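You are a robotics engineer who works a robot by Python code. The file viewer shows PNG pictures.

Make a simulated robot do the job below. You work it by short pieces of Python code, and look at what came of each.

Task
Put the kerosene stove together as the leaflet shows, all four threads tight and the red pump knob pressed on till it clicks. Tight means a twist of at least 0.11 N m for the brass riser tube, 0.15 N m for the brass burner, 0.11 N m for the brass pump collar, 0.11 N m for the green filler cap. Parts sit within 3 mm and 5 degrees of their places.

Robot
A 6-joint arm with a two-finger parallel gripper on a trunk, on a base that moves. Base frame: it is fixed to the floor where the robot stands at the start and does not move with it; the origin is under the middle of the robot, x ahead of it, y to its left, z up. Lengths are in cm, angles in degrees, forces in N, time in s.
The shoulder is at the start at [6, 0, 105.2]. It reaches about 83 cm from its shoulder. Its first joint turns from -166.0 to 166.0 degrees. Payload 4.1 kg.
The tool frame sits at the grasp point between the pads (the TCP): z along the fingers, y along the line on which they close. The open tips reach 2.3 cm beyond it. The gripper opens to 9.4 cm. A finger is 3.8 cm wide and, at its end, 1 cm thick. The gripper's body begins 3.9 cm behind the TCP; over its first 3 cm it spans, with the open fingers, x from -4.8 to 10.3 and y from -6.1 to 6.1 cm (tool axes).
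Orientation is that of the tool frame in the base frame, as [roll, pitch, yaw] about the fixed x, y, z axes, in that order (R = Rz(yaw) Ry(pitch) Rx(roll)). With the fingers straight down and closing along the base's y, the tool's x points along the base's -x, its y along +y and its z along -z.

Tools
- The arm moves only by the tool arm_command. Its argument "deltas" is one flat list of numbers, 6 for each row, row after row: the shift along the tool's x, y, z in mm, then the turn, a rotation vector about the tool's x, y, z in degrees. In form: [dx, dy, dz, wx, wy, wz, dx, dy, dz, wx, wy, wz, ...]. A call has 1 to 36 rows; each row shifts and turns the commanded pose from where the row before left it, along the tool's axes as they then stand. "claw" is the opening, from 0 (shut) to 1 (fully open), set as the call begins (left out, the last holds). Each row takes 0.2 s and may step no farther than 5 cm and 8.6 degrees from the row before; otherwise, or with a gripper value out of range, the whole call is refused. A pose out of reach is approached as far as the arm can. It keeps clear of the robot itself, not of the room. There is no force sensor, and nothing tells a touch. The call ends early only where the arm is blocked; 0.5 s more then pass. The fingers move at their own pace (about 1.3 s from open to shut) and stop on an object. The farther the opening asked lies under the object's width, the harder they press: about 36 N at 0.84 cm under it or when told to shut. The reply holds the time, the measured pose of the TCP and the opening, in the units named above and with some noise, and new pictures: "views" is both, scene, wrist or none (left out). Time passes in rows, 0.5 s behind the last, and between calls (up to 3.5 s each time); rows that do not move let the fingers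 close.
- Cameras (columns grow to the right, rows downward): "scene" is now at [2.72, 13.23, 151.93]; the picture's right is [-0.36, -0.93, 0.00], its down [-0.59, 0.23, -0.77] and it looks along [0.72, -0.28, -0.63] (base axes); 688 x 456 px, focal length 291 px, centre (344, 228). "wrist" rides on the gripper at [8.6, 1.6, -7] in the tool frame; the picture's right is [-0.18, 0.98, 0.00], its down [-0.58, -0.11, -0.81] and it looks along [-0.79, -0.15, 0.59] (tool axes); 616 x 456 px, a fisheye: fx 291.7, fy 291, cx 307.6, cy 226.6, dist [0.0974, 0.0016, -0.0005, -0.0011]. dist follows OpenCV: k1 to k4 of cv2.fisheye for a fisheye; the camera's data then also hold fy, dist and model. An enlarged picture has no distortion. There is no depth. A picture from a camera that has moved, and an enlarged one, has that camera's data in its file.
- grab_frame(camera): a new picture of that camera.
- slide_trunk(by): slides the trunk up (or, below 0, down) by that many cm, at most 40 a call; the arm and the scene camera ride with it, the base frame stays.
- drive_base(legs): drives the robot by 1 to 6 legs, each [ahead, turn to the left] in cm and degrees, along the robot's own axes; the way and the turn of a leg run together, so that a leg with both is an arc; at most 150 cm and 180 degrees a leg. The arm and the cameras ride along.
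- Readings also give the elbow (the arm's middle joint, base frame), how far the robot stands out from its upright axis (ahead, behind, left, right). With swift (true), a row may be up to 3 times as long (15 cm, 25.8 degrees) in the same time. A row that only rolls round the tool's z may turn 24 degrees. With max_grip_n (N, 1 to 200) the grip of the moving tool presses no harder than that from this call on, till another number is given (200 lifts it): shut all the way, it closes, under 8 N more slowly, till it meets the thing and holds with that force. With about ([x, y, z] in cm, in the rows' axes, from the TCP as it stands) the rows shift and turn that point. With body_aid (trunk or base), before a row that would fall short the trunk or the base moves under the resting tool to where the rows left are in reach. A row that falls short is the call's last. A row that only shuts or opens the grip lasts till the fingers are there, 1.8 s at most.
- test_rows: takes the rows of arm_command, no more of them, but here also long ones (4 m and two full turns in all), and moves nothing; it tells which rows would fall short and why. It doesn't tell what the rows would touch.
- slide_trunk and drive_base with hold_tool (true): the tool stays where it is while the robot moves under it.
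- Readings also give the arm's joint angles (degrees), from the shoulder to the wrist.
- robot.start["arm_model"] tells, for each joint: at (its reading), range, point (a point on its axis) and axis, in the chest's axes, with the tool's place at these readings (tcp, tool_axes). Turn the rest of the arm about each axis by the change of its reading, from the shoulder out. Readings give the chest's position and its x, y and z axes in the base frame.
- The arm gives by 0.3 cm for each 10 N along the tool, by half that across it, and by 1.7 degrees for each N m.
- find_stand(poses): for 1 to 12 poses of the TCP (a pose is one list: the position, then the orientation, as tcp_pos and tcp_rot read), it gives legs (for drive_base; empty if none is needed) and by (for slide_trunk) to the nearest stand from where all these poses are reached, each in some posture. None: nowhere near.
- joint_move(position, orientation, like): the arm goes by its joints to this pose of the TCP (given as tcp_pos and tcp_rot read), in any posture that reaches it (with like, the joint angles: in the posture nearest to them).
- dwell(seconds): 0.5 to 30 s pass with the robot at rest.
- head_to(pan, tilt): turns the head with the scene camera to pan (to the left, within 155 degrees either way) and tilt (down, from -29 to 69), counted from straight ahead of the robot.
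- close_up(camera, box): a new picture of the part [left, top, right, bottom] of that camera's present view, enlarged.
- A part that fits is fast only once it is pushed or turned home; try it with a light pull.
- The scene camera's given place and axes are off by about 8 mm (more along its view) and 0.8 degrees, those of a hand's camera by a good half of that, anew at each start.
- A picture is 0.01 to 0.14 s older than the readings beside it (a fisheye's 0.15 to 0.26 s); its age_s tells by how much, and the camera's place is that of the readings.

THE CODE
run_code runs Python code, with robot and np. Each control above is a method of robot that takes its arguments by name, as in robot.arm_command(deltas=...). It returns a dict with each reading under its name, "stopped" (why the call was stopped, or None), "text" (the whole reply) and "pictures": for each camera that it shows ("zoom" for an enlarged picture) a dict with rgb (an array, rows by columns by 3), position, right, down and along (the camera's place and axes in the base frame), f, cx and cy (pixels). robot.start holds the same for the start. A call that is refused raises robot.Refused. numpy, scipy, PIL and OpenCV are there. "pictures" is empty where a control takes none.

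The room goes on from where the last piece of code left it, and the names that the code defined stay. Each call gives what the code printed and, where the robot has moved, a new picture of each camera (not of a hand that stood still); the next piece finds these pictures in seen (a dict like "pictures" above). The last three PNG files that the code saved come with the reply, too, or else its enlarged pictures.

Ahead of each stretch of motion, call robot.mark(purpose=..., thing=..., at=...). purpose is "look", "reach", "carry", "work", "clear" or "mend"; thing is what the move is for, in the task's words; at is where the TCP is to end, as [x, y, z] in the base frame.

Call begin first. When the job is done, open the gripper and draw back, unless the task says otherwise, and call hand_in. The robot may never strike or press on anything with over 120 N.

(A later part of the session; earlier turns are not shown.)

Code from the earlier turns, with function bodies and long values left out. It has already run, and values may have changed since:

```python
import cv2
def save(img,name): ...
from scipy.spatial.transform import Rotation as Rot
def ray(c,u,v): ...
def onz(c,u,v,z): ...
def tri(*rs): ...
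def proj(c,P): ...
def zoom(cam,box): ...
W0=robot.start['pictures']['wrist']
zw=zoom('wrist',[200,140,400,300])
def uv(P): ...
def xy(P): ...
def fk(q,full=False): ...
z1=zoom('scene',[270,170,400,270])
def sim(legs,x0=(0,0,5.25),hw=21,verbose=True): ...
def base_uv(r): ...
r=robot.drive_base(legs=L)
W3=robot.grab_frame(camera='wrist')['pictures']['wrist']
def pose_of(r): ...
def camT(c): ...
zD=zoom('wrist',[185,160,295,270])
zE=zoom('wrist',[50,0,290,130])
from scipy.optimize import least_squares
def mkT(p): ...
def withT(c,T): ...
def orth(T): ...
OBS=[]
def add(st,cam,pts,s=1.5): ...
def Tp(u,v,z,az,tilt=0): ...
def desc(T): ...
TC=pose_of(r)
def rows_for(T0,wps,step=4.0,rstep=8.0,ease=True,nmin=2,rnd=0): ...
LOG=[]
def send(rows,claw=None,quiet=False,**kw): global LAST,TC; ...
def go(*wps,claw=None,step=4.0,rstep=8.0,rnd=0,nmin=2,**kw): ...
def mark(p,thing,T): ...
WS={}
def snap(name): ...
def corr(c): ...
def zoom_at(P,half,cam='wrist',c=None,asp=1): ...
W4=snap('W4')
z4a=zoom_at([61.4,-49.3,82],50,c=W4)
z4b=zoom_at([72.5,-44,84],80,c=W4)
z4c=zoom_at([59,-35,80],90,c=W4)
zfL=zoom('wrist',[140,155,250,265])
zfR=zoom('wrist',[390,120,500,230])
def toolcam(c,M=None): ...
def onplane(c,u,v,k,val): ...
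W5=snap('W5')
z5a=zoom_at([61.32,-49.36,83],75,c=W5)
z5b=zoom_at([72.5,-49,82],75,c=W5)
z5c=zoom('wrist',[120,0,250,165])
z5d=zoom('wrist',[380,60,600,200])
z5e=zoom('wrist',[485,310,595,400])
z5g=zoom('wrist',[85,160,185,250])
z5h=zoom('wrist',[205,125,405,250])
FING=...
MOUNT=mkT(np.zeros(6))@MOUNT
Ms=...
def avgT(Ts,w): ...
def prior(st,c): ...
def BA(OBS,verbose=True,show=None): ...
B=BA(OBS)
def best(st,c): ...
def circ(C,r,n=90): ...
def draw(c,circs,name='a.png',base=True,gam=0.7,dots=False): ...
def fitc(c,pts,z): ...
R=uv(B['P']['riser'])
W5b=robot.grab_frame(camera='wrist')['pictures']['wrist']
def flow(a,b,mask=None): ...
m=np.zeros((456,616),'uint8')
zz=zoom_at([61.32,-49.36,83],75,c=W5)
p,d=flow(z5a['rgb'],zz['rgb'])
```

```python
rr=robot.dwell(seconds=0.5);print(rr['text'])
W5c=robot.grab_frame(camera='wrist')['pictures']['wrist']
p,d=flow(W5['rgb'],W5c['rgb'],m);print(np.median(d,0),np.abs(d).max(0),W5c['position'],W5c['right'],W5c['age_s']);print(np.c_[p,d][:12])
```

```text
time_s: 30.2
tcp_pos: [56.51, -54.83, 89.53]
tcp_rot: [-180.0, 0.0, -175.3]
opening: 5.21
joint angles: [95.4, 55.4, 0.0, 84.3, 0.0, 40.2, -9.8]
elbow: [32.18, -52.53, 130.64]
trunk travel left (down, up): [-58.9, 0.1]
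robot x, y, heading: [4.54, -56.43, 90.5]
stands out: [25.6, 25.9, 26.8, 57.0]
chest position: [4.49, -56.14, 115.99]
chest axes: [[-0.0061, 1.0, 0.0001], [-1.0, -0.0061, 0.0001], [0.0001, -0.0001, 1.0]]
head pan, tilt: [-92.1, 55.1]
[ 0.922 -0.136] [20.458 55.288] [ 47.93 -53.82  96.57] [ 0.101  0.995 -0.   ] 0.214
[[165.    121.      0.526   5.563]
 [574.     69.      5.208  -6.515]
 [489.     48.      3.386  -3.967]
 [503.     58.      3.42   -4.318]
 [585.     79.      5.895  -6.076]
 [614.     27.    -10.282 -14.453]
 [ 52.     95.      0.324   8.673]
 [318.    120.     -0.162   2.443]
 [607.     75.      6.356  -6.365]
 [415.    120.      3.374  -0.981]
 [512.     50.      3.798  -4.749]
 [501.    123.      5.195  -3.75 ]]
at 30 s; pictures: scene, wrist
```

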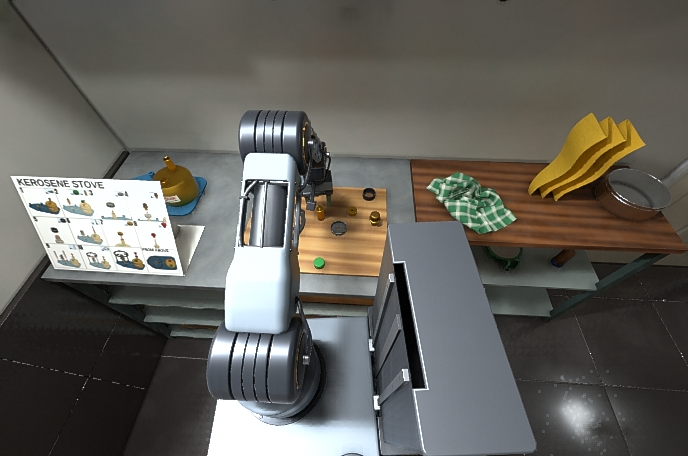

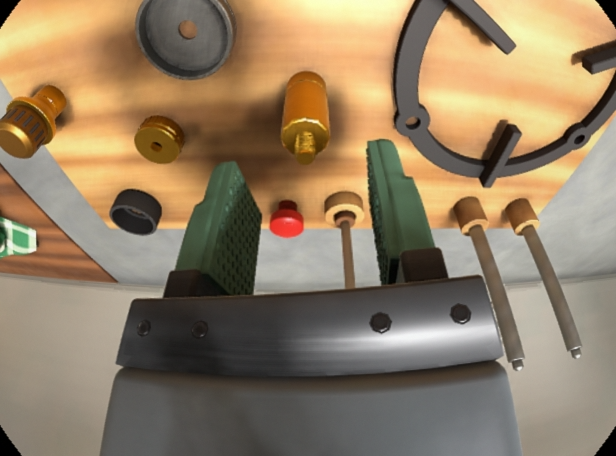

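```python
from scipy.ndimage import map_coordinates,gaussian_filter
LAST=rr
for k in ('W4','W5'): WS[k]['loose']=True
def prior(st,c):
    T=orth(camT(c))
    if st in WS:
        w=WS[st];return avgT([T,pose_of(w['r'])@MOUNT,w['TC']@MOUNT],[1,1,2]),(np.array([3,3,3,12,12,12.]) if w.get('loose') else 0.55)
    return T,1.0
W6=snap('W6')
def edgefit(c,C,r,arc=(0,360),w=6,n=72,fixr=False,sign=0,it=3,base=True):
    # c corrected cam; C in table frame (or raw frame); arc in degrees from the direction to the camera
    C=np.array(xy(C) if base else C,float);img=gaussian_filter(c['rgb'].astype(float),(0.9,0.9,0))
    a0=np.arctan2(*(c['position']-C)[1::-1])
    arcs=[arc] if np.ndim(arc)==1 else arc
    a=np.concatenate([a0+np.radians(np.linspace(x,y,max(4,int(n*(y-x)/360)),endpoint=False)) for x,y in arcs]);E=np.c_[np.cos(a),np.sin(a),0*a]
    for k in range(it):
        p=proj(c,C+r*E);t=proj(c,C+r*np.c_[np.cos(a+.01),np.sin(a+.01),0*a])-p;nn=np.c_[t[:,1],-t[:,0]];nn/=np.linalg.norm(nn,axis=1)[:,None]
        nn*=np.sign(((proj(c,C+r*1.05*E)-p)*nn).sum(1))[:,None]
        ww=w if k==0 else max(2.5,w/2/k);s=np.arange(-ww,ww+.01,.25);Q=p[:,None]+s[None,:,None]*nn[:,None]
        V=np.stack([map_coordinates(img[...,ch],[Q[...,1],Q[...,0]],order=1,mode='nearest') for ch in range(3)],-1)
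        g=np.gradient(V,axis=1);G=np.linalg.norm(g,axis=2) if sign==0 else sign*g.sum(2)
        j=G.argmax(1);q=p+s[j][:,None]*nn;wt=np.clip(G.max(1)/np.median(G.max(1)),0,1)*(j>0)*(j<len(s)-1)
        def f(x): return wt*((proj(c,np.r_[x[:2],C[2]]+(r if fixr else x[2])*E)-q)*nn).sum(1)
        o=least_squares(f,np.r_[C[:2],r],loss='cauchy',f_scale=0.6);C[:2]=o.x[:2];r=r if fixr else o.x[2]
    return (uv(C) if base else C),r,float(np.median(np.abs(o.fun))),proj(c,C)[0]
def zc(st,P,R,c=None):
    # zoom on table-frame point P, radius R cm in view; returns corrected cam
    c=c or WS[st]['cam'];b=best(st,c);p=proj(b,xy(P))[0];half=np.clip(R/np.linalg.norm(xy(P)-b['position'])*300,30,220)
    x0=np.clip(p[0]-half,0,616-2*half);y0=np.clip(p[1]-half,0,456-2*half)
    return zoom('wrist',[x0,y0,x0+2*half,y0+2*half])
def crop(c,im,P,R,size=300,base=True):
    p=proj(c,xy(P) if base else P)[0];q=proj(c,circ(xy(P) if base else P,R));h=np.abs(q-p).max()
    M=np.array([[size/2/h,0,size/2-p[0]*size/2/h],[0,size/2/h,size/2-p[1]*size/2/h]]);return cv2.warpAffine(im,M,(size,size),flags=cv2.INTER_CUBIC)
def multi(st,items,name='a.png',addobs=True):
    tiles=[]
    for n,P,r0,kw in items:
        P=uv(B['P'][n]) if P is None else np.array(P,float)
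        z=zc(st,P,max(r0*1.6,1.0));b=best(st,z);kw=dict(kw);kw.setdefault('w',14)
        C,r1,e,px=edgefit(b,P,r0,**kw);print(n,C,'r %.3f err %.2f'%(r1,e))
        tiles.append(crop(b,draw(b,[(C,r1)],None),C,r1*1.7))
        OBS[:]=[o for o in OBS if not(o[0]==st and o[2]==n)]
        if addobs: add(st,z,{n:px},1.0)
    while len(tiles)%4 and len(tiles)>4: tiles.append(tiles[0]*0)
    save(np.vstack([np.hstack(tiles[i:i+4]) for i in range(0,len(tiles),4)]),name)
multi('W6',[('riser',None,0.35,{}),('hR',None,0.4,{}),('hL',None,0.4,{}),('cup',None,0.6,{}),('collar',None,0.4,{}),('rodh',None,1.7,dict(arc=(-110,110))),('knob',None,1.5,dict(arc=(90,270)))])
```

```text
riser [ 61.155 -49.351  85.761] r 0.349 err 0.23
hR [ 63.066 -42.374  80.034] r 0.523 err 0.04
hL [ 63.058 -27.394  79.921] r 0.523 err 0.09
cup [ 56.611 -55.784  79.7  ] r 0.625 err 0.37
collar [ 63.758 -60.063  80.641] r 0.352 err 0.71
rodh [ 72.608 -46.306  80.639] r 1.770 err 0.09
knob [ 72.804 -51.437  81.702] r 1.509 err 0.34
at 30 s; pictures: a.png
```

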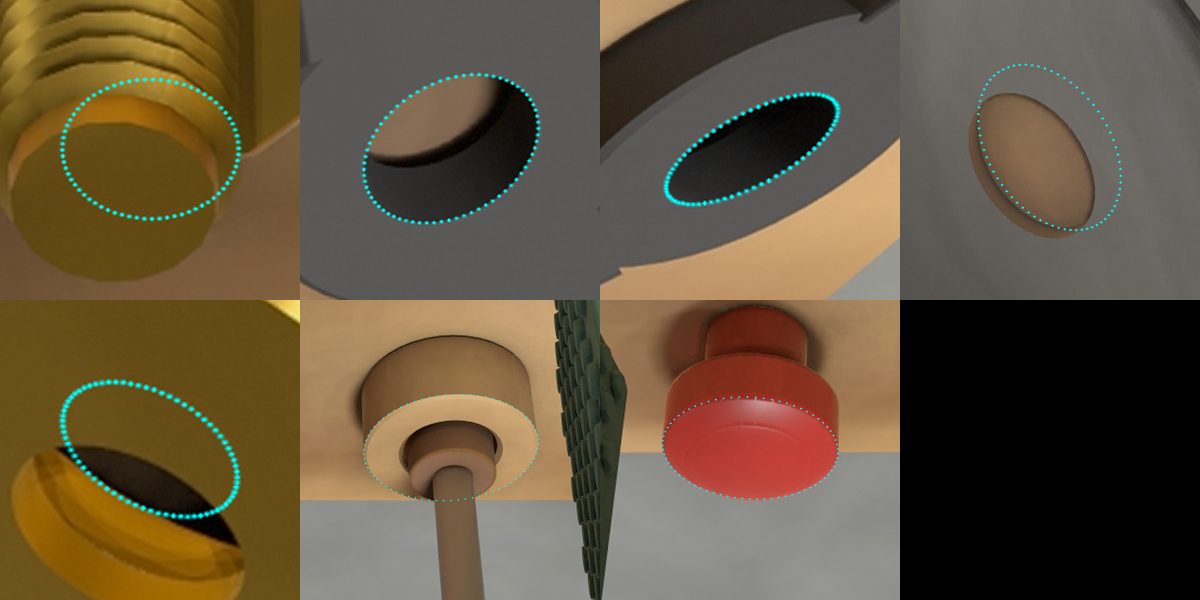

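```python
OBS[:]=[o for o in OBS if not(o[0]=='W6' and o[2] in('riser','cup','collar'))]
B=BA(OBS,verbose=False)
def refit(st,z,items):
    b=best(st,z);tiles=[]
    for n,r0,kw in items:
        kw=dict(kw);kw.setdefault('w',7);C,r1,e,px=edgefit(b,uv(B['P'][n]),r0,**kw);print(st,n,'r %.3f err %.2f'%(r1,e),px)
        OBS[:]=[o for o in OBS if not(o[0]==st and o[2]==n)];add(st,z,{n:px},1.0);tiles.append(crop(b,draw(b,[(C,r1)],None),C,r1*1.7,200))
    return tiles
H=[(h,.52,{}) for h in ('hR','hL','hN')]
t=refit('W4',z4c,H)+refit('W3',zE,H)+refit('W0',zw,H)+refit('W4',z4b,[('rodh',1.77,dict(arc=(-110,110))),('knob',1.5,dict(arc=(90,270)))])+refit('W3',zE,[('rodh',1.77,dict(arc=(-110,110)))])
save(np.vstack([np.hstack(t[:6]),np.hstack(t[6:])]),'b.png')
OBS[:]=[o for o in OBS if not(o[2]=='knob' and o[0] in('W0','W5'))]
B=BA(OBS,verbose=False)
multi('W6',[('riser',None,0.42,dict(arc=(80,280))),('cup',None,0.62,dict(arc=(-80,80))),('collar',None,0.42,dict(arc=(-80,80)))])
B=BA(OBS)
```

```text
W4 hR r 0.511 err 0.02 [ 57.417 277.626]
W4 hL r 0.502 err 0.20 [244.106 502.348]
W4 hN r 0.506 err 0.10 [519.753 214.625]
W3 hR r 0.412 err 0.27 [345.044 133.962]
W3 hL r 0.355 err 0.24 [442.964 378.565]
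W3 hN r 0.435 err 0.21 [563.413 255.551]
W0 hR r 0.489 err 0.12 [283.769 364.036]
W0 hL r 0.493 err 0.20 [481.349 353.816]
W0 hN r 0.755 err 0.30 [369.875 249.381]
W4 rodh r 1.731 err 0.21 [283.372 209.366]
W4 knob r 1.501 err 0.06 [117.313 114.411]
W3 rodh r 1.713 err 0.15 [150.514  58.899]
riser [ 61.039 -49.461  86.146] r 0.390 err 0.24
cup [ 56.743 -55.886  79.733] r 0.553 err 0.01
collar [ 64.26  -60.356  80.774] r 0.524 err 0.17
dS [-0.213  0.236  0.145  0.058 -0.639  0.744] [0.262 0.272 0.258 0.158 0.15  0.125]
dW [ 0.159 -0.279 -0.251 -0.196 -0.612 -0.042] [0.031 0.142 0.134 0.111 0.124 0.103] fing [1.836 0.057 2.055] mount [ 8.911  1.804 -6.903]
W4 [ 0.155  0.133 -0.092  0.215 -0.327 -0.073]
W5 [-0.19   0.198 -0.206 -0.079  1.336 -1.294]
W6 [ 0.025 -0.055  0.058  0.029 -0.007  0.035]
bFL [ 76.31  -24.599  79.221] [0.207 0.112 0.264]
bFR [ 75.72  -72.159  79.536] [0.19  0.166 0.259]
bNL [ 40.569 -24.233  79.103] [0.117 0.091 0.222]
collar [ 64.05  -60.156  81.007] [0.141 0.131 0.25 ]
cup [ 56.732 -55.867  79.754] [0.093 0.082 0.228]
hL [ 62.989 -27.812  80.121] [0.104 0.088 0.208]
hN [ 50.282 -35.215  80.304] [0.093 0.07  0.206]
hR [ 62.959 -42.474  80.184] [0.101 0.068 0.21 ]
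knob [ 72.621 -51.42   81.692] [0.157 0.079 0.225]
l1 [ 72.214 -28.481  94.515] [0.131 0.097 0.206]
l2 [ 72.14  -34.42   94.552] [0.131 0.087 0.204]
l3 [ 72.162 -40.443  94.51 ] [0.136 0.08  0.21 ]
lTR [ 52.603  -9.385 104.645] [0.122 0.145 0.216]
pump [72.829  2.866 94.039] [0.261 0.147 0.286]
riser [ 61.023 -49.459  86.158] [0.107 0.058 0.207]
rod [ 72.156 -46.405  88.503] [0.135 0.074 0.213]
rodh [ 72.34  -46.362  80.733] [0.147 0.074 0.223]
sF [77.579 17.237 82.441] [0.469 0.242 0.464]
  res W5 collar [-2.289  4.705]
at 30 s; pictures: b.png, a.png
```

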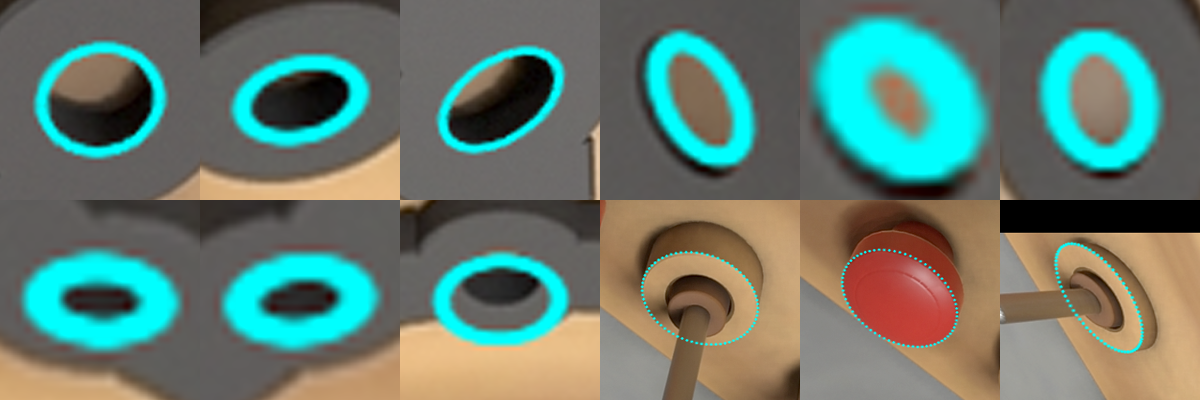

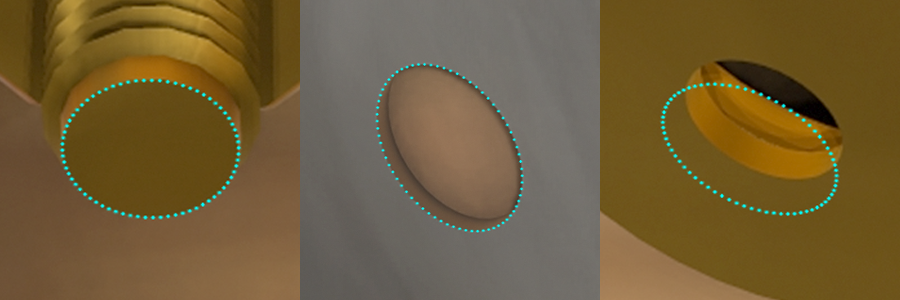

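```python
OBS[:]=[o for o in OBS if not((o[0],o[2]) in (('W0','hN'),('W6','collar')))]
add('W0',zw,dict(hN=(371,245)))
B=BA(OBS,verbose=False)
multi('W6',[('collar',None,0.42,dict(w=5))],name='c.png')
B=BA(OBS,show=['riser','collar'])
R=uv(B['P']['riser']);z6=zc('W6',R-[0,0,3],3.2);b6=best('W6',z6)
def silh(c,C,r,z0,z1,w=12,n=25,base=True,sides=(1,-1)):
    # edge points of a vertical cylinder's two outlines -> bearing and half angle
    C=np.array(xy(C) if base else C,float);img=gaussian_filter(c['rgb'].astype(float),(0.9,0.9,0));pos=c['position']
    d=C[:2]-pos[:2];D=np.linalg.norm(d);b0=np.arctan2(d[1],d[0]);out=[]
    for sg in sides:
        al=b0+sg*np.arcsin(r/D);L=np.sqrt(D*D-r*r);zs_=np.linspace(z0,z1,n)
        f=lambda a:proj(c,np.c_[np.full(n,pos[0]+L*np.cos(a)),np.full(n,pos[1]+L*np.sin(a)),zs_])
        sc=np.linalg.norm(f(al+.001)-f(al),axis=1).mean()/.001;aa=al+np.arange(-w,w+.01,.25)/sc
        Q=np.array([f(a) for a in aa]);V=np.stack([map_coordinates(img[...,ch],[Q[...,1],Q[...,0]],order=1,mode='nearest') for ch in range(3)],-1)
        G=np.linalg.norm(np.gradient(V,axis=0),axis=2);G=G/(G.max(0)+1e-6);out.append(aa[G.sum(1).argmax()])
    return out
def show_ax(c,C,r,z0,z1,**k):
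    a,b=silh(c,C,r,z0,z1,**k);return (a+b)/2,np.sin((a-b)/2)
be,sh=show_ax(b6,R,1.22,79.8,80.5);D=np.linalg.norm(xy(R)[:2]-b6['position'][:2]);print('r low',sh*D,np.degrees(be),np.degrees(np.arctan2(*(xy(R)-b6['position'])[1::-1])))
be,sh=show_ax(b6,R,1.22,81.5,84.3);print('r up',sh*D,np.degrees(be))
for z in (79.0,79.3,79.6): print(z,edgefit(b6,[R[0],R[1],z],1.22,arc=(-70,70),w=12)[:3])
draw(b6,[(R,0.39),(R-[0,0,.12],0.48),(R-[0,0,1.2],0.48),(R-[0,0,1.3],1.22),([R[0],R[1],79.4],1.22),([R[0],R[1],80.7],1.22)]);
```

```text
collar [ 64.104 -60.171  80.732] r 0.435 err 0.03
dS [-0.097  0.261  0.086  0.075 -0.724  0.791] [0.26  0.272 0.256 0.158 0.148 0.124]
dW [ 0.165 -0.287 -0.249 -0.223 -0.629 -0.084] [0.031 0.142 0.134 0.109 0.124 0.103] fing [1.839 0.056 2.055] mount [ 8.914  1.811 -6.895]
W4 [ 0.096  0.098 -0.049  0.198 -0.218 -0.087]
W5 [-0.227  0.218 -0.155  0.053  1.452 -1.174]
W6 [ 0.026 -0.051  0.051  0.018 -0.008  0.014]
collar [ 64.087 -60.155  80.749] [0.137 0.126 0.246]
riser [ 61.062 -49.462  86.117] [0.106 0.059 0.206]
r low 1.2121047923143122 -7.901470576348791 -7.646001187571299
r up 1.2284129503738572 -7.682690794522066
79.0 (array([ 61.259, -49.489,  79.   ]), np.float64(1.2636823056807087), 0.17711763271310418)
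79.3 (array([ 61.104, -49.483,  79.3  ]), np.float64(1.2421882685257624), 0.2063634255301495)
79.6 (array([ 60.95 , -49.476,  79.6  ]), np.float64(1.222113548294172), 0.1954335594861768)
at 30 s; pictures: c.png, a.png
```

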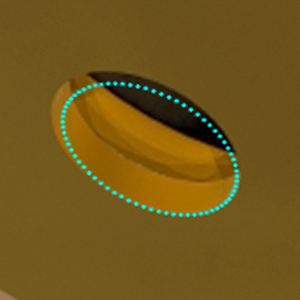

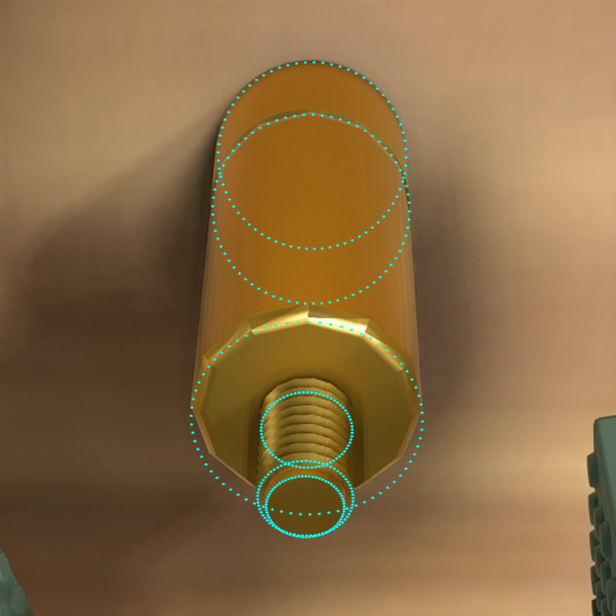

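```python
OBS[:]=[o for o in OBS if not((o[0],o[2]) in (('W6','collar'),))]
def MT(): return MOUNT@mkT(B['dW'])
def toolpose(st): return best(st,WS[st]['cam']) and (camT(best(st,WS[st]['cam']))@np.linalg.inv(MT()))
def settle(n=2,**kw): return send(np.zeros((n,6)),**kw)
def go(*wps,claw=None,step=4.0,rstep=8.0,rnd=0,nmin=2,z=2,**kw):
    rows=rows_for(TC,wps,step,rstep,rnd=rnd,nmin=nmin)
    t=robot.test_rows(deltas=[float(x) for x in rows[:36].ravel()])
    if 'every row is in reach' not in t['text']: print('NOT MOVED:',t['text']);raise RuntimeError('reach')
    return send(np.vstack([rows,np.zeros((z,6))]),claw,**kw)
print(desc(toolpose('W6'))-desc(TC))
off=(desc(TC)-desc(toolpose('W6')))[:3]*0.6
G=np.array([61.06,-49.47,84.5])+off
go(Tp(*G,-170),step=2.0)
W7=snap('W7');z7=zc('W7',R-[0,0,3],3.5);b7=best('W7',z7)
z7t=toolcam(z7)
print(np.linalg.inv(toolpose('W7'))@np.r_[xy(R),1])
draw(b7,[(R,0.39),(R-[0,0,1.55],1.22),([R[0],R[1],79.4],1.22)]);
```

```text
[ 0.014  0.032 -0.046 -0.012 -0.036  0.02 ]
t 31.7 cmd [  61.052  -49.489   84.528 -170.      -0.       0.   ] meas-cmd [-0.08   0.131 -0.078  0.05   0.    -0.   ] open 5.21 q [95.5, 62.2, 0.0, 81.9, 0.0, 35.9, -9.9] trunk 0.1
["joints allow a turn about the tool's z of: [180.0, -160.0]"]
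[ 0.001 -0.032 -1.653  1.   ]
at 32 s; pictures: scene, wrist, a.png
```

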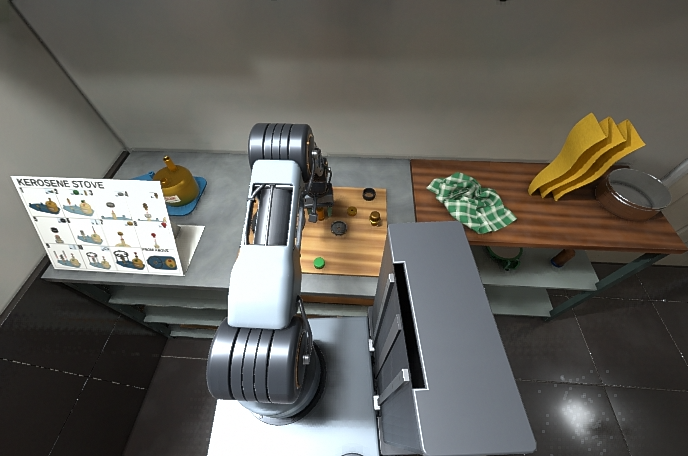

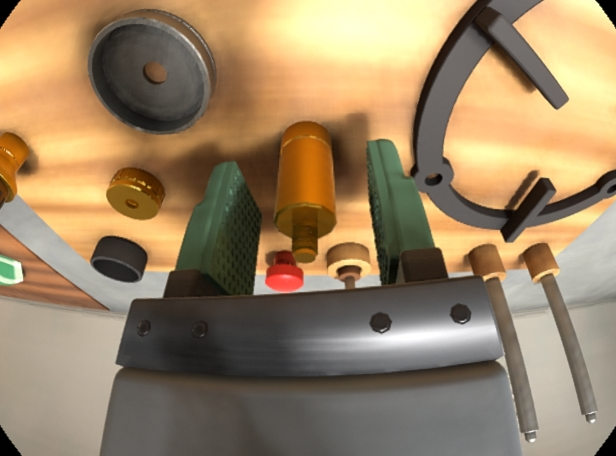

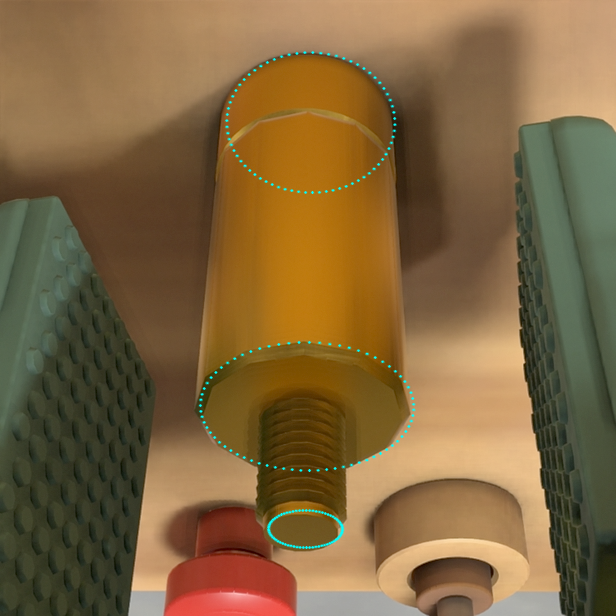

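```python
multi('W7',[('riser',None,0.39,dict(arc=(90,270),fixr=True,w=8)),('cup',None,0.553,dict(arc=(-80,80),w=8)),('hR',None,0.52,{}),('rodh',None,1.77,dict(arc=(-100,100),w=8))],name='b.png')
B=BA(OBS,show=['riser','cup'])
print(np.linalg.inv(toolpose('W7'))@np.r_[B['P']['riser'],1])
z7p=zoom('wrist',[235,110,395,270])
mark('reach','brass riser tube',TC)
send(np.zeros((3,6)),claw=0,max_grip_n=20)
W8=snap('W8');z8=zoom('wrist',[235,110,395,270])
```

```text
riser [ 61.148 -49.511  86.117] r 0.390 err 0.25
cup [ 56.757 -55.963  79.712] r 0.556 err 0.18
hR [ 63.028 -42.486  80.15 ] r 0.516 err 0.07
rodh [ 72.52  -46.396  80.75 ] r 1.755 err 0.19
dS [-0.085  0.266  0.092  0.087 -0.716  0.81 ] [0.261 0.271 0.256 0.156 0.147 0.125]
dW [ 0.171 -0.288 -0.254 -0.23  -0.651 -0.093] [0.03  0.142 0.134 0.107 0.117 0.102] fing [1.839 0.058 2.055] mount [ 8.917  1.817 -6.897]
W4 [ 0.058  0.072 -0.028  0.166 -0.143 -0.058]
W5 [-0.247  0.242 -0.169  0.072  1.446 -1.154]
W6 [ 0.01  -0.033  0.026 -0.003 -0.024  0.011]
W7 [ 0.021 -0.015  0.021  0.02   0.021 -0.008]
cup [ 56.758 -55.937  79.694] [0.082 0.064 0.205]
riser [ 61.058 -49.481  86.146] [0.087 0.043 0.19 ]
[ 0.019 -0.074 -1.709  1.   ]
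t 34.1 cmd [  61.052  -49.489   84.528 -170.      -0.       0.   ] meas-cmd [-0.127  0.097 -0.068  0.05   0.    -0.   ] open 2.42 q [95.6, 62.1, 0.0, 82.0, 0.1, 35.8, -10.0] trunk 0.1
["joints allow a turn about the tool's z of: [180.0, -160.0]"]
at 34 s; pictures: scene, wrist, b.png
```

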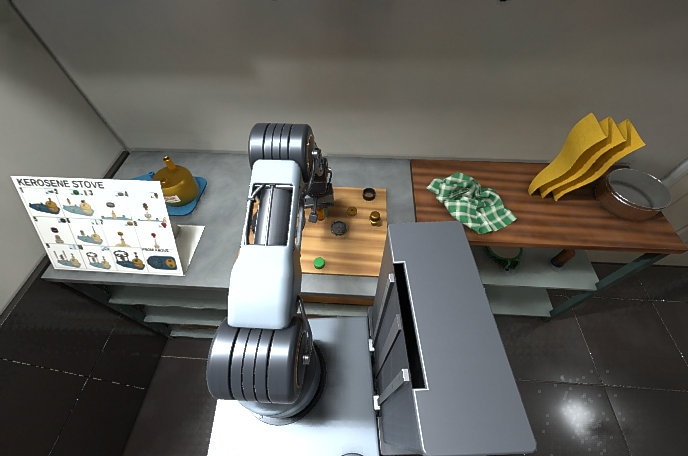

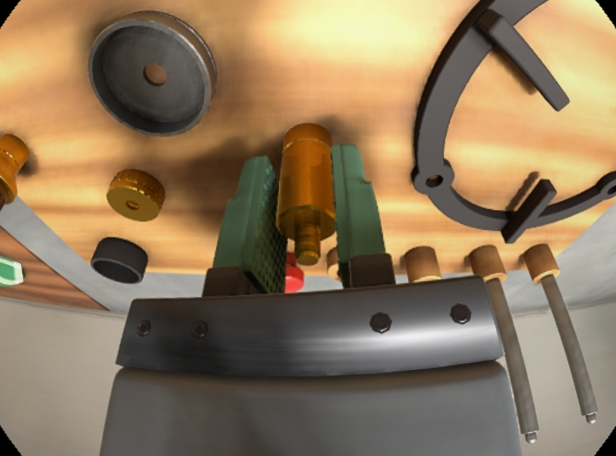

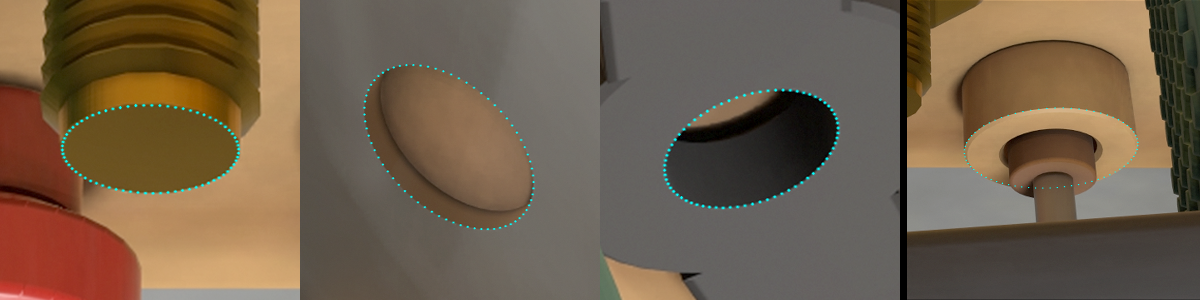

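```python
m=np.zeros((456,616),'uint8');m[:270,:200]=255;m[:260,410:]=255
p,d=flow(W7['rgb'],W8['rgb'],m);print(np.median(d,0),d.std(0))
def inhand(z,r_,zt,zb,rt,x0=0):
    c=toolcam(z);C=np.array([x0,0,0.])
    for (a,b) in ((zb-1.0,zb-.3),(zt+2,zb-1.6)):
        e1,e2=silh(c,C,r_,a,b,base=False);be=(e1+e2)/2;D=r_/np.sin((e1-e2)/2)
        print('axis',c['position'][:2]+D*np.array([np.cos(be),np.sin(be)]),'y at x=0',c['position'][1]-c['position'][0]*np.tan(be))
    print('top',edgefit(c,[0,0,zt],rt,arc=(90,270),base=False,w=14)[:3])
    print('bot',edgefit(c,[0,0,zb],r_,arc=(-70,70),base=False,w=14,fixr=True)[:3])
for z in (z7p,z8): inhand(z,1.215,-1.7,5.05,.39)
cs=[([0,0,-1.7],.39),([0,0,5.05],1.215),([0,0,-0.15],1.215)]
save(np.hstack([draw(toolcam(z),cs,None,base=False) for z in (z7p,z8)]),'a.png')
```

```text
[0.408 1.345] [16.223 27.67 ]
axis [ 0.183 -0.058] y at x=0 -0.09728105609719351
axis [ 0.123 -0.066] y at x=0 -0.09271526290595222
top (array([ 0.022, -0.08 , -1.7  ]), np.float64(0.3919737218391198), 0.03922805134873862)
bot (array([ 0.037, -0.089,  5.05 ]), 1.215, 0.4248827540002833)
axis [-0.27  -0.122] y at x=0 -0.06537617202462842
axis [-0.478 -0.179] y at x=0 -0.07774980555942923
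top (array([-0.183, -0.023, -1.7  ]), np.float64(0.40036567636622006), 0.22570960199428353)
bot (array([-0.088, -0.032,  5.05 ]), 1.215, 0.47961603834898536)
at 34 s; pictures: a.png
```

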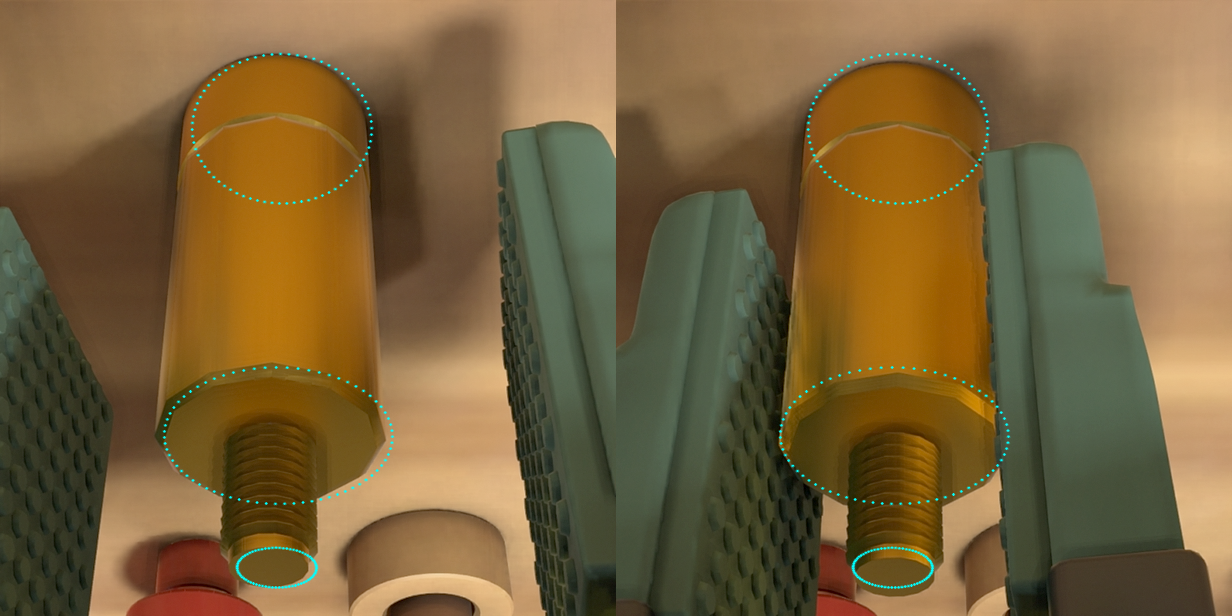

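```python
bD=best('W3',zD)
print('stud',[uv(onz(bD,291,470,z)) for z in (81.5,82.5)],'near',uv(onz(bD,413,418,82.4)),'left',uv(onz(bD,328,546,82.4)),'filler',uv(onz(bD,228,382,90)))
L=[[4,-12],[46,6.3]];sim(L,x0=(9.64,-55.6,95.7))
mark('carry','brass riser tube',Tp(70,21,87,0))
go(Tp(61.05,-49.49,88,-168),Tp(62.5,-49.5,104,-105),z=0)
def drive(L):
    global TC,LAST
    r0=LAST;r=robot.drive_base(legs=L);print(r['text'].split('\n')[-1],base_uv(r))
    def chest(r):
        T=np.eye(4);T[:3,:3]=np.array(r['chest axes']).T;T[:3,3]=r['chest position'];return orth(T)
    P=chest(r)@np.linalg.inv(chest(r0))@TC
    d=desc(avgT([P,pose_of(r)],[1,1.5]));d0=desc(TC)
    TC=Tp(d[0],d[1],d0[2],d[3]);LAST=r;print('TC',desc(TC),'meas',desc(pose_of(r)),r['joint angles'])
    return r
r=drive(L);S5=r['pictures']['scene']
```

```text
stud [array([71.271, 23.547, 81.5  ]), array([70.636, 22.02 , 82.5  ])] near [62.982 17.848 82.4  ] left [71.027 30.375 82.4  ] filler [66.438  3.796 90.   ]
[4, -12] -> u 9.7 v -51.6 h 83.7  maxu 33.3 minu -14.0 maxv -24.0 grip v -29.6
[46, 6.3] -> u 12.2 v -5.7 h 90.0  maxu 33.9 minu -13.9 maxv 19.8 grip v 16.3
t 36.6 cmd [  62.5  -49.5  104.  -105.    -0.     0. ] meas-cmd [ 0.204 -0.131  0.05  -0.15   0.167 -0.149] open 2.42 q [95.5, 41.4, 0.0, 81.4, -0.2, 57.1, -74.6] trunk 0.1
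["joints allow a turn about the tool's z of: [240.0, -90.0]"]
stopped in leg 2: the robot was blocked (the scanner: something stands in the base's way); the commanded pose is now the measured one (array([  9.971, -48.843]), 84.35, array([  9.836, -48.905]), np.float64(84.11647922525766))
TC [  62.959  -53.693  104.    -116.703   -0.       0.   ] meas [  63.026  -53.789  104.12  -116.85     0.088   -0.269] [95.6, 41.4, 0.0, 81.4, -0.2, 57.0, -74.5]
at 41 s; pictures: scene, wrist
```

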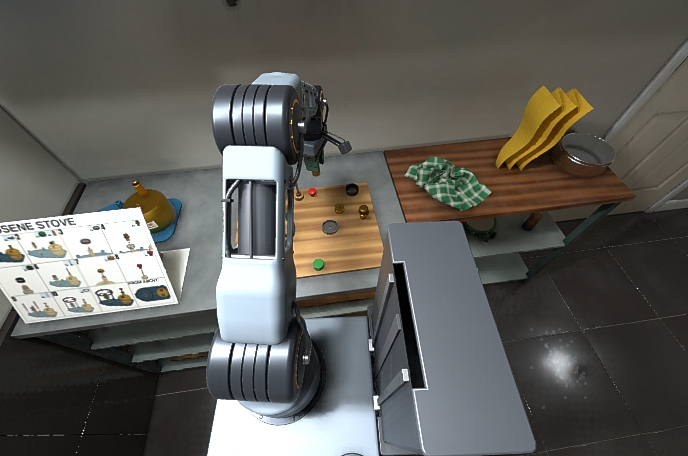

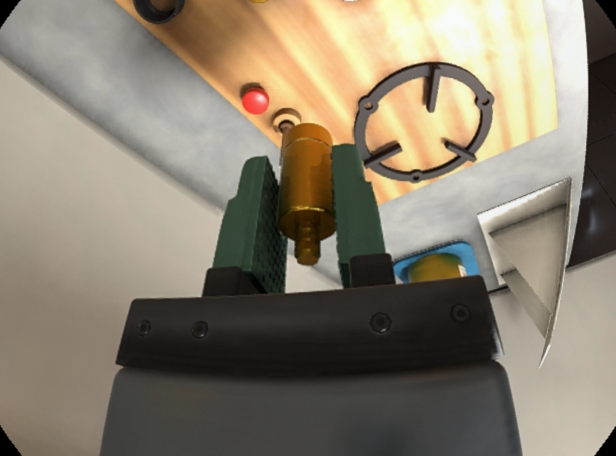

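```python
L=[[10,3.0],[37,2.3]];sim(L,x0=(9.9,-48.9,84.2))
r=drive(L);S5=r['pictures']['scene']
```

```text
[10, 3.0] -> u 10.6 v -38.9 h 87.2  maxu 33.4 minu -13.5 maxv -12.4 grip v -18.4
[37, 2.3] -> u 11.7 v -1.9 h 89.5  maxu 33.1 minu -11.5 maxv 23.7 grip v 19.8
stopped in leg 1: the robot was blocked (the scanner: something stands in the base's way); the commanded pose is now the measured one (array([  9.889, -46.309]), 84.75, array([  9.784, -46.369]), np.float64(84.78168308125649))
TC [  63.026  -50.493  104.    -116.045   -0.       0.   ] meas [  63.072  -50.461  104.15  -116.05     0.092   -0.268] [95.6, 41.4, 0.0, 81.4, -0.2, 57.0, -74.5]
at 44 s; pictures: scene, wrist
```

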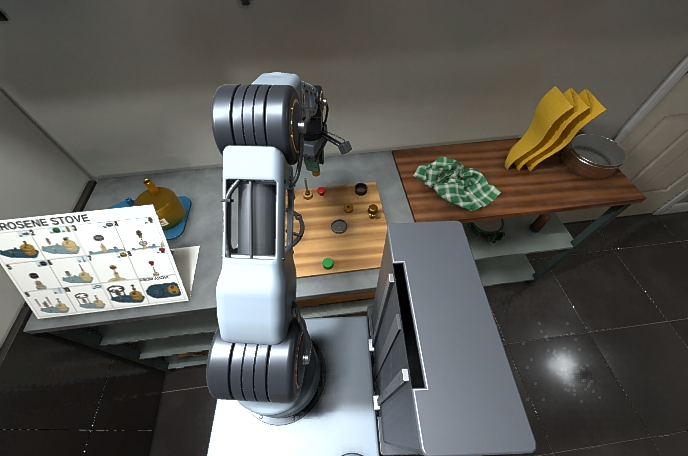

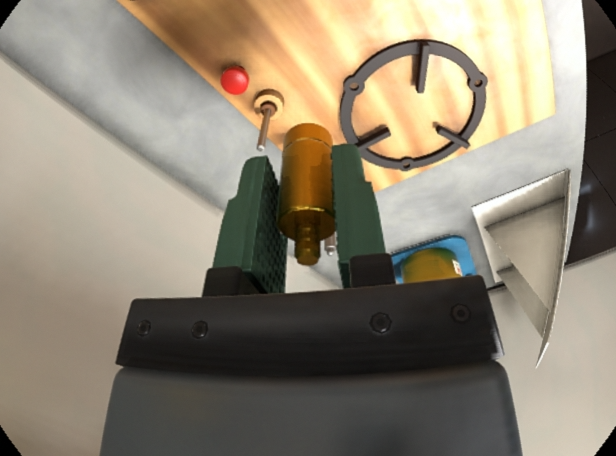

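```python
print(LAST['text'])
L=[[0,3.3],[44.5,1.2]];sim(L,x0=(9.85,-46.3,84.75))
r=drive(L);S5=r['pictures']['scene']
```

```text
time_s: 44.3
tcp_pos: [58.19, -56.02, 104.15]
tcp_rot: [-179.8, -0.2, -121.3]
opening: 2.42
joint angles: [95.6, 41.4, 0.0, 81.4, -0.2, 57.0, -74.5]
elbow: [28.98, -47.31, 137.0]
trunk travel left (down, up): [-58.9, 0.1]
robot x, y, heading: [5.61, -47.02, 79.5]
stands out: [26.0, 25.8, 26.8, 58.8]
chest position: [5.5, -47.07, 115.94]
chest axes: [[0.1817, 0.9834, 0.0001], [-0.9834, 0.1817, -0.0002], [-0.0002, 0.0, 1.0]]
head pan, tilt: [-92.1, 55.1]
stopped in leg 1: the robot was blocked (the scanner: something stands in the base's way); the commanded pose is now the measured one
[0, 3.3] -> u 9.8 v -46.3 h 88.0  maxu 33.1 minu -13.4 maxv -19.0 grip v -25.3
[44.5, 1.2] -> u 10.9 v -1.8 h 89.2  maxu 32.2 minu -12.0 maxv 24.0 grip v 19.8
stopped in leg 2: the robot was blocked (the scanner: something stands in the base's way); the commanded pose is now the measured one (array([ 10.063, -34.323]), 88.05, array([  9.708, -34.396]), np.float64(88.12143042446628))
TC [  63.119  -35.454  104.    -112.792   -0.       0.   ] meas [  63.132  -35.482  104.11  -112.85     0.145   -0.17 ] [95.6, 41.3, 0.0, 81.6, -0.2, 56.9, -74.5]
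at 51 s; pictures: scene, wrist
```

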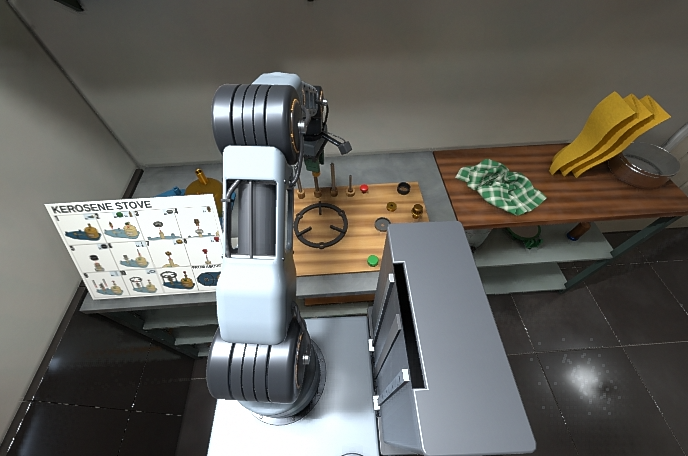

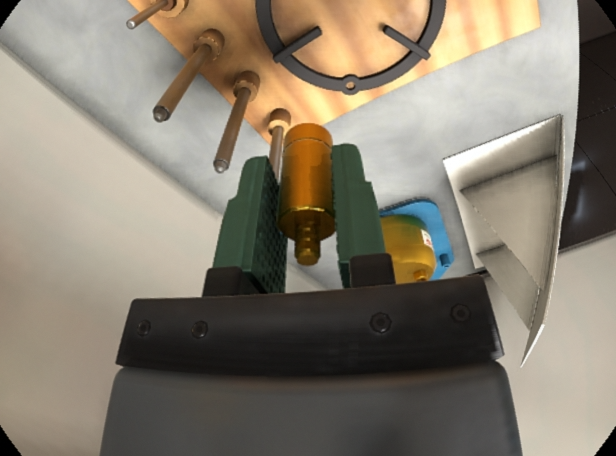

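```python
W9=robot.grab_frame(camera='wrist')['pictures']['wrist']
robot.mark(purpose='look',thing="base's outline",at=[round(float(x),1) for x in TC[:3,3]])
r=robot.head_to(pan=70,tilt=69);S6=r['pictures']['scene'];print(r['stands out'],S6['position'],r['chest position']);LAST=r
save(np.clip((S6['rgb']/255.)**0.5*255,0,255).astype('uint8'),'a.png')
```

```text
[25.6, 26.1, 27.3, 58.8] [-16.01 -36.34 158.59] [6.51, -35.13, 115.86]
at 54 s; pictures: scene, wrist, a.png
```

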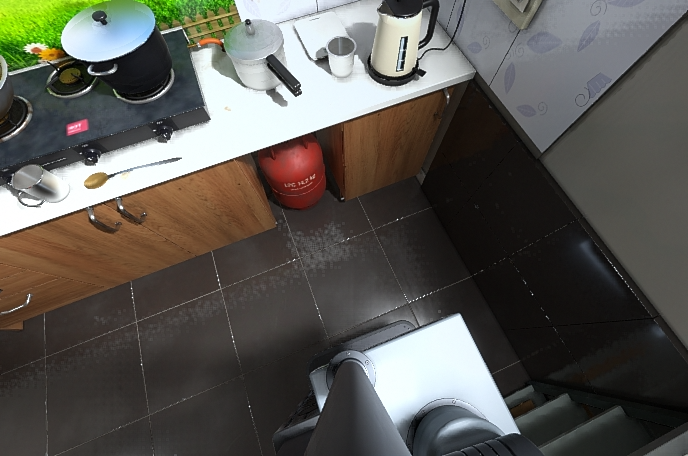

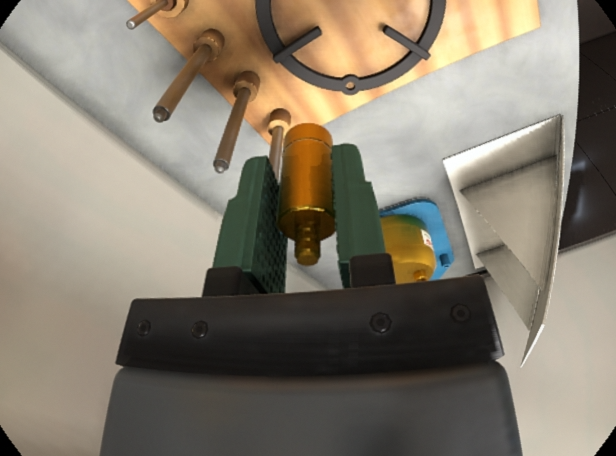

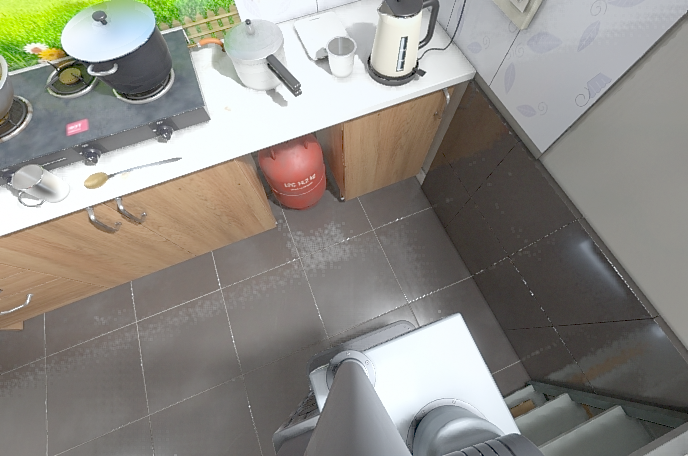

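```python
zz=zoom('scene',[260,295,440,456]);save(np.clip((zz['rgb']/255.)**0.5*280,0,255).astype('uint8'),'a.png')
b=best('S6',S6)
def torob(P,r=LAST): return np.array(r['chest axes'])@(np.array(P)-np.r_[r['chest position'][:2],0])
for z in (10,20,30): print(z,[torob(onz(b,*p,z))[:2] for p in [(416,327),(404,320),(365,336),(311,362)]])
print('wall foot',uv(onz(b,421,185,0)),uv(onz(b,523,365,0)),'leg',uv(onz(b,530,381,0)))
b1=best('S1',z1) if 0 else None
```

```text
10 [array([28.348, 16.985]), array([24.318, 21.947]), array([ 3.858, 21.856]), array([-23.88 ,  20.181])]
20 [array([26.158, 17.324]), array([22.399, 21.951]), array([ 3.318, 21.866]), array([-22.551,  20.304])]
30 [array([23.968, 17.662]), array([20.481, 21.955]), array([ 2.778, 21.876]), array([-21.222,  20.427])]
wall foot [-78.676  38.211  -0.   ] [29.712 36.645  0.   ] leg [36.831 35.628  0.   ]
at 54 s; pictures: a.png
```

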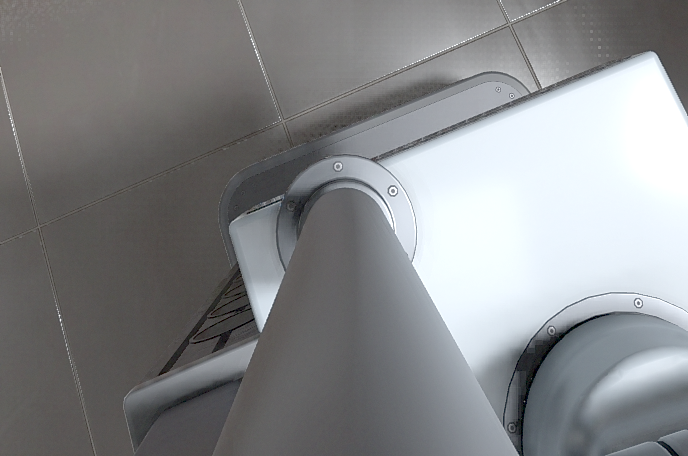

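```python
mark('carry','brass riser tube',Tp(70,21,87,0))
r=robot.head_to(pan=-75,tilt=52);LAST=r
L=[[1,1.9],[33,0]];sim(L,x0=(9.85,-34.35,88.1))
r=drive(L);S7=r['pictures']['scene']
```

```text
[1, 1.9] -> u 9.9 v -33.4 h 90.0  maxu 31.7 minu -12.0 maxv -7.9 grip v -11.4
[33, 0] -> u 9.9 v -0.4 h 90.0  maxu 30.9 minu -11.1 maxv 25.1 grip v 21.6
head pan, tilt: [-74.9, 52.1] (array([10.307, -0.368]), 90.05, array([ 9.975, -0.148]), np.float64(90.05194001665926))
TC [  63.5      0.5    104.    -110.843   -0.       0.   ] meas [  63.558    0.417  103.92  -110.85     0.338   -0.236] [95.7, 41.4, 0.0, 81.5, -0.2, 56.9, -74.6]
at 60 s; pictures: scene, wrist
```

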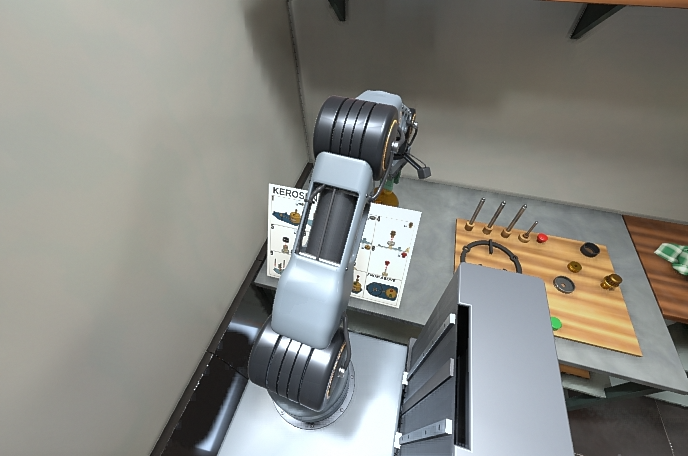

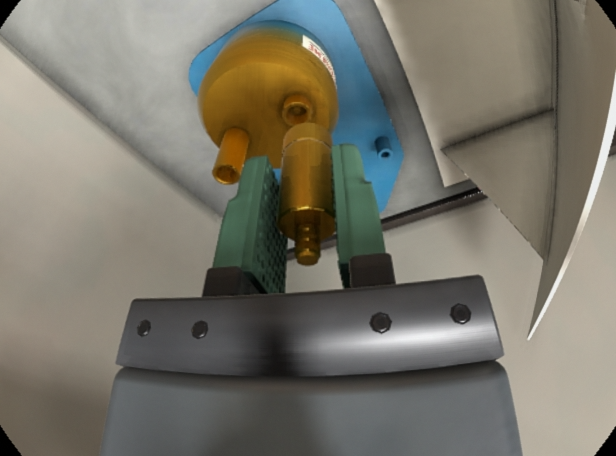

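```python
def chest(r):
    T=np.eye(4);T[:3,:3]=np.array(r['chest axes']).T;T[:3,3]=r['chest position'];return orth(T)
def fkpose(r): return orth(chest(r)@fk(r['joint angles']))
for tc,rr in LOG: print(desc(fkpose(rr))-desc(tc),desc(pose_of(rr))-desc(tc))
print(desc(fkpose(LAST))-desc(TC),desc(pose_of(LAST))-desc(TC))
TC[:3,:3]=avgT([fkpose(LAST),pose_of(LAST)],[2,1])[:3,:3];print(desc(TC))
W10=snap('W10')
z10a=zoom('wrist',[200,85,330,200]);z10b=zoom('wrist',[345,110,425,190]);z10c=zoom('wrist',[420,80,615,350])
```

```text
[ 0.237 -0.138  0.206  0.059  0.196 -0.073] [ 0.131 -0.106  0.01   0.15  -0.047 -0.088]
[-0.035  0.015  0.101 -0.109 -0.105  0.006] [-0.051 -0.061 -0.02  -0.15  -0.099 -0.017]
[-0.045  0.063 -0.04  -0.009 -0.005  0.007] [-0.08   0.131 -0.078  0.05   0.    -0.   ]
[-0.033 -0.013  0.011 -0.09   0.096  0.06 ] [-0.127  0.097 -0.068  0.05   0.    -0.   ]
[ 0.206  0.007  0.114 -0.201  0.096 -0.162] [ 0.204 -0.131  0.05  -0.15   0.167 -0.149]
[-0.115  0.014  0.008 -0.106  0.196 -0.189] [ 0.059 -0.082 -0.08  -0.007  0.338 -0.236]
[  63.5      0.5    104.    -110.916    0.243   -0.204]
at 60 s; pictures: 121_zoom.png, 122_zoom.png, 123_zoom.png
```

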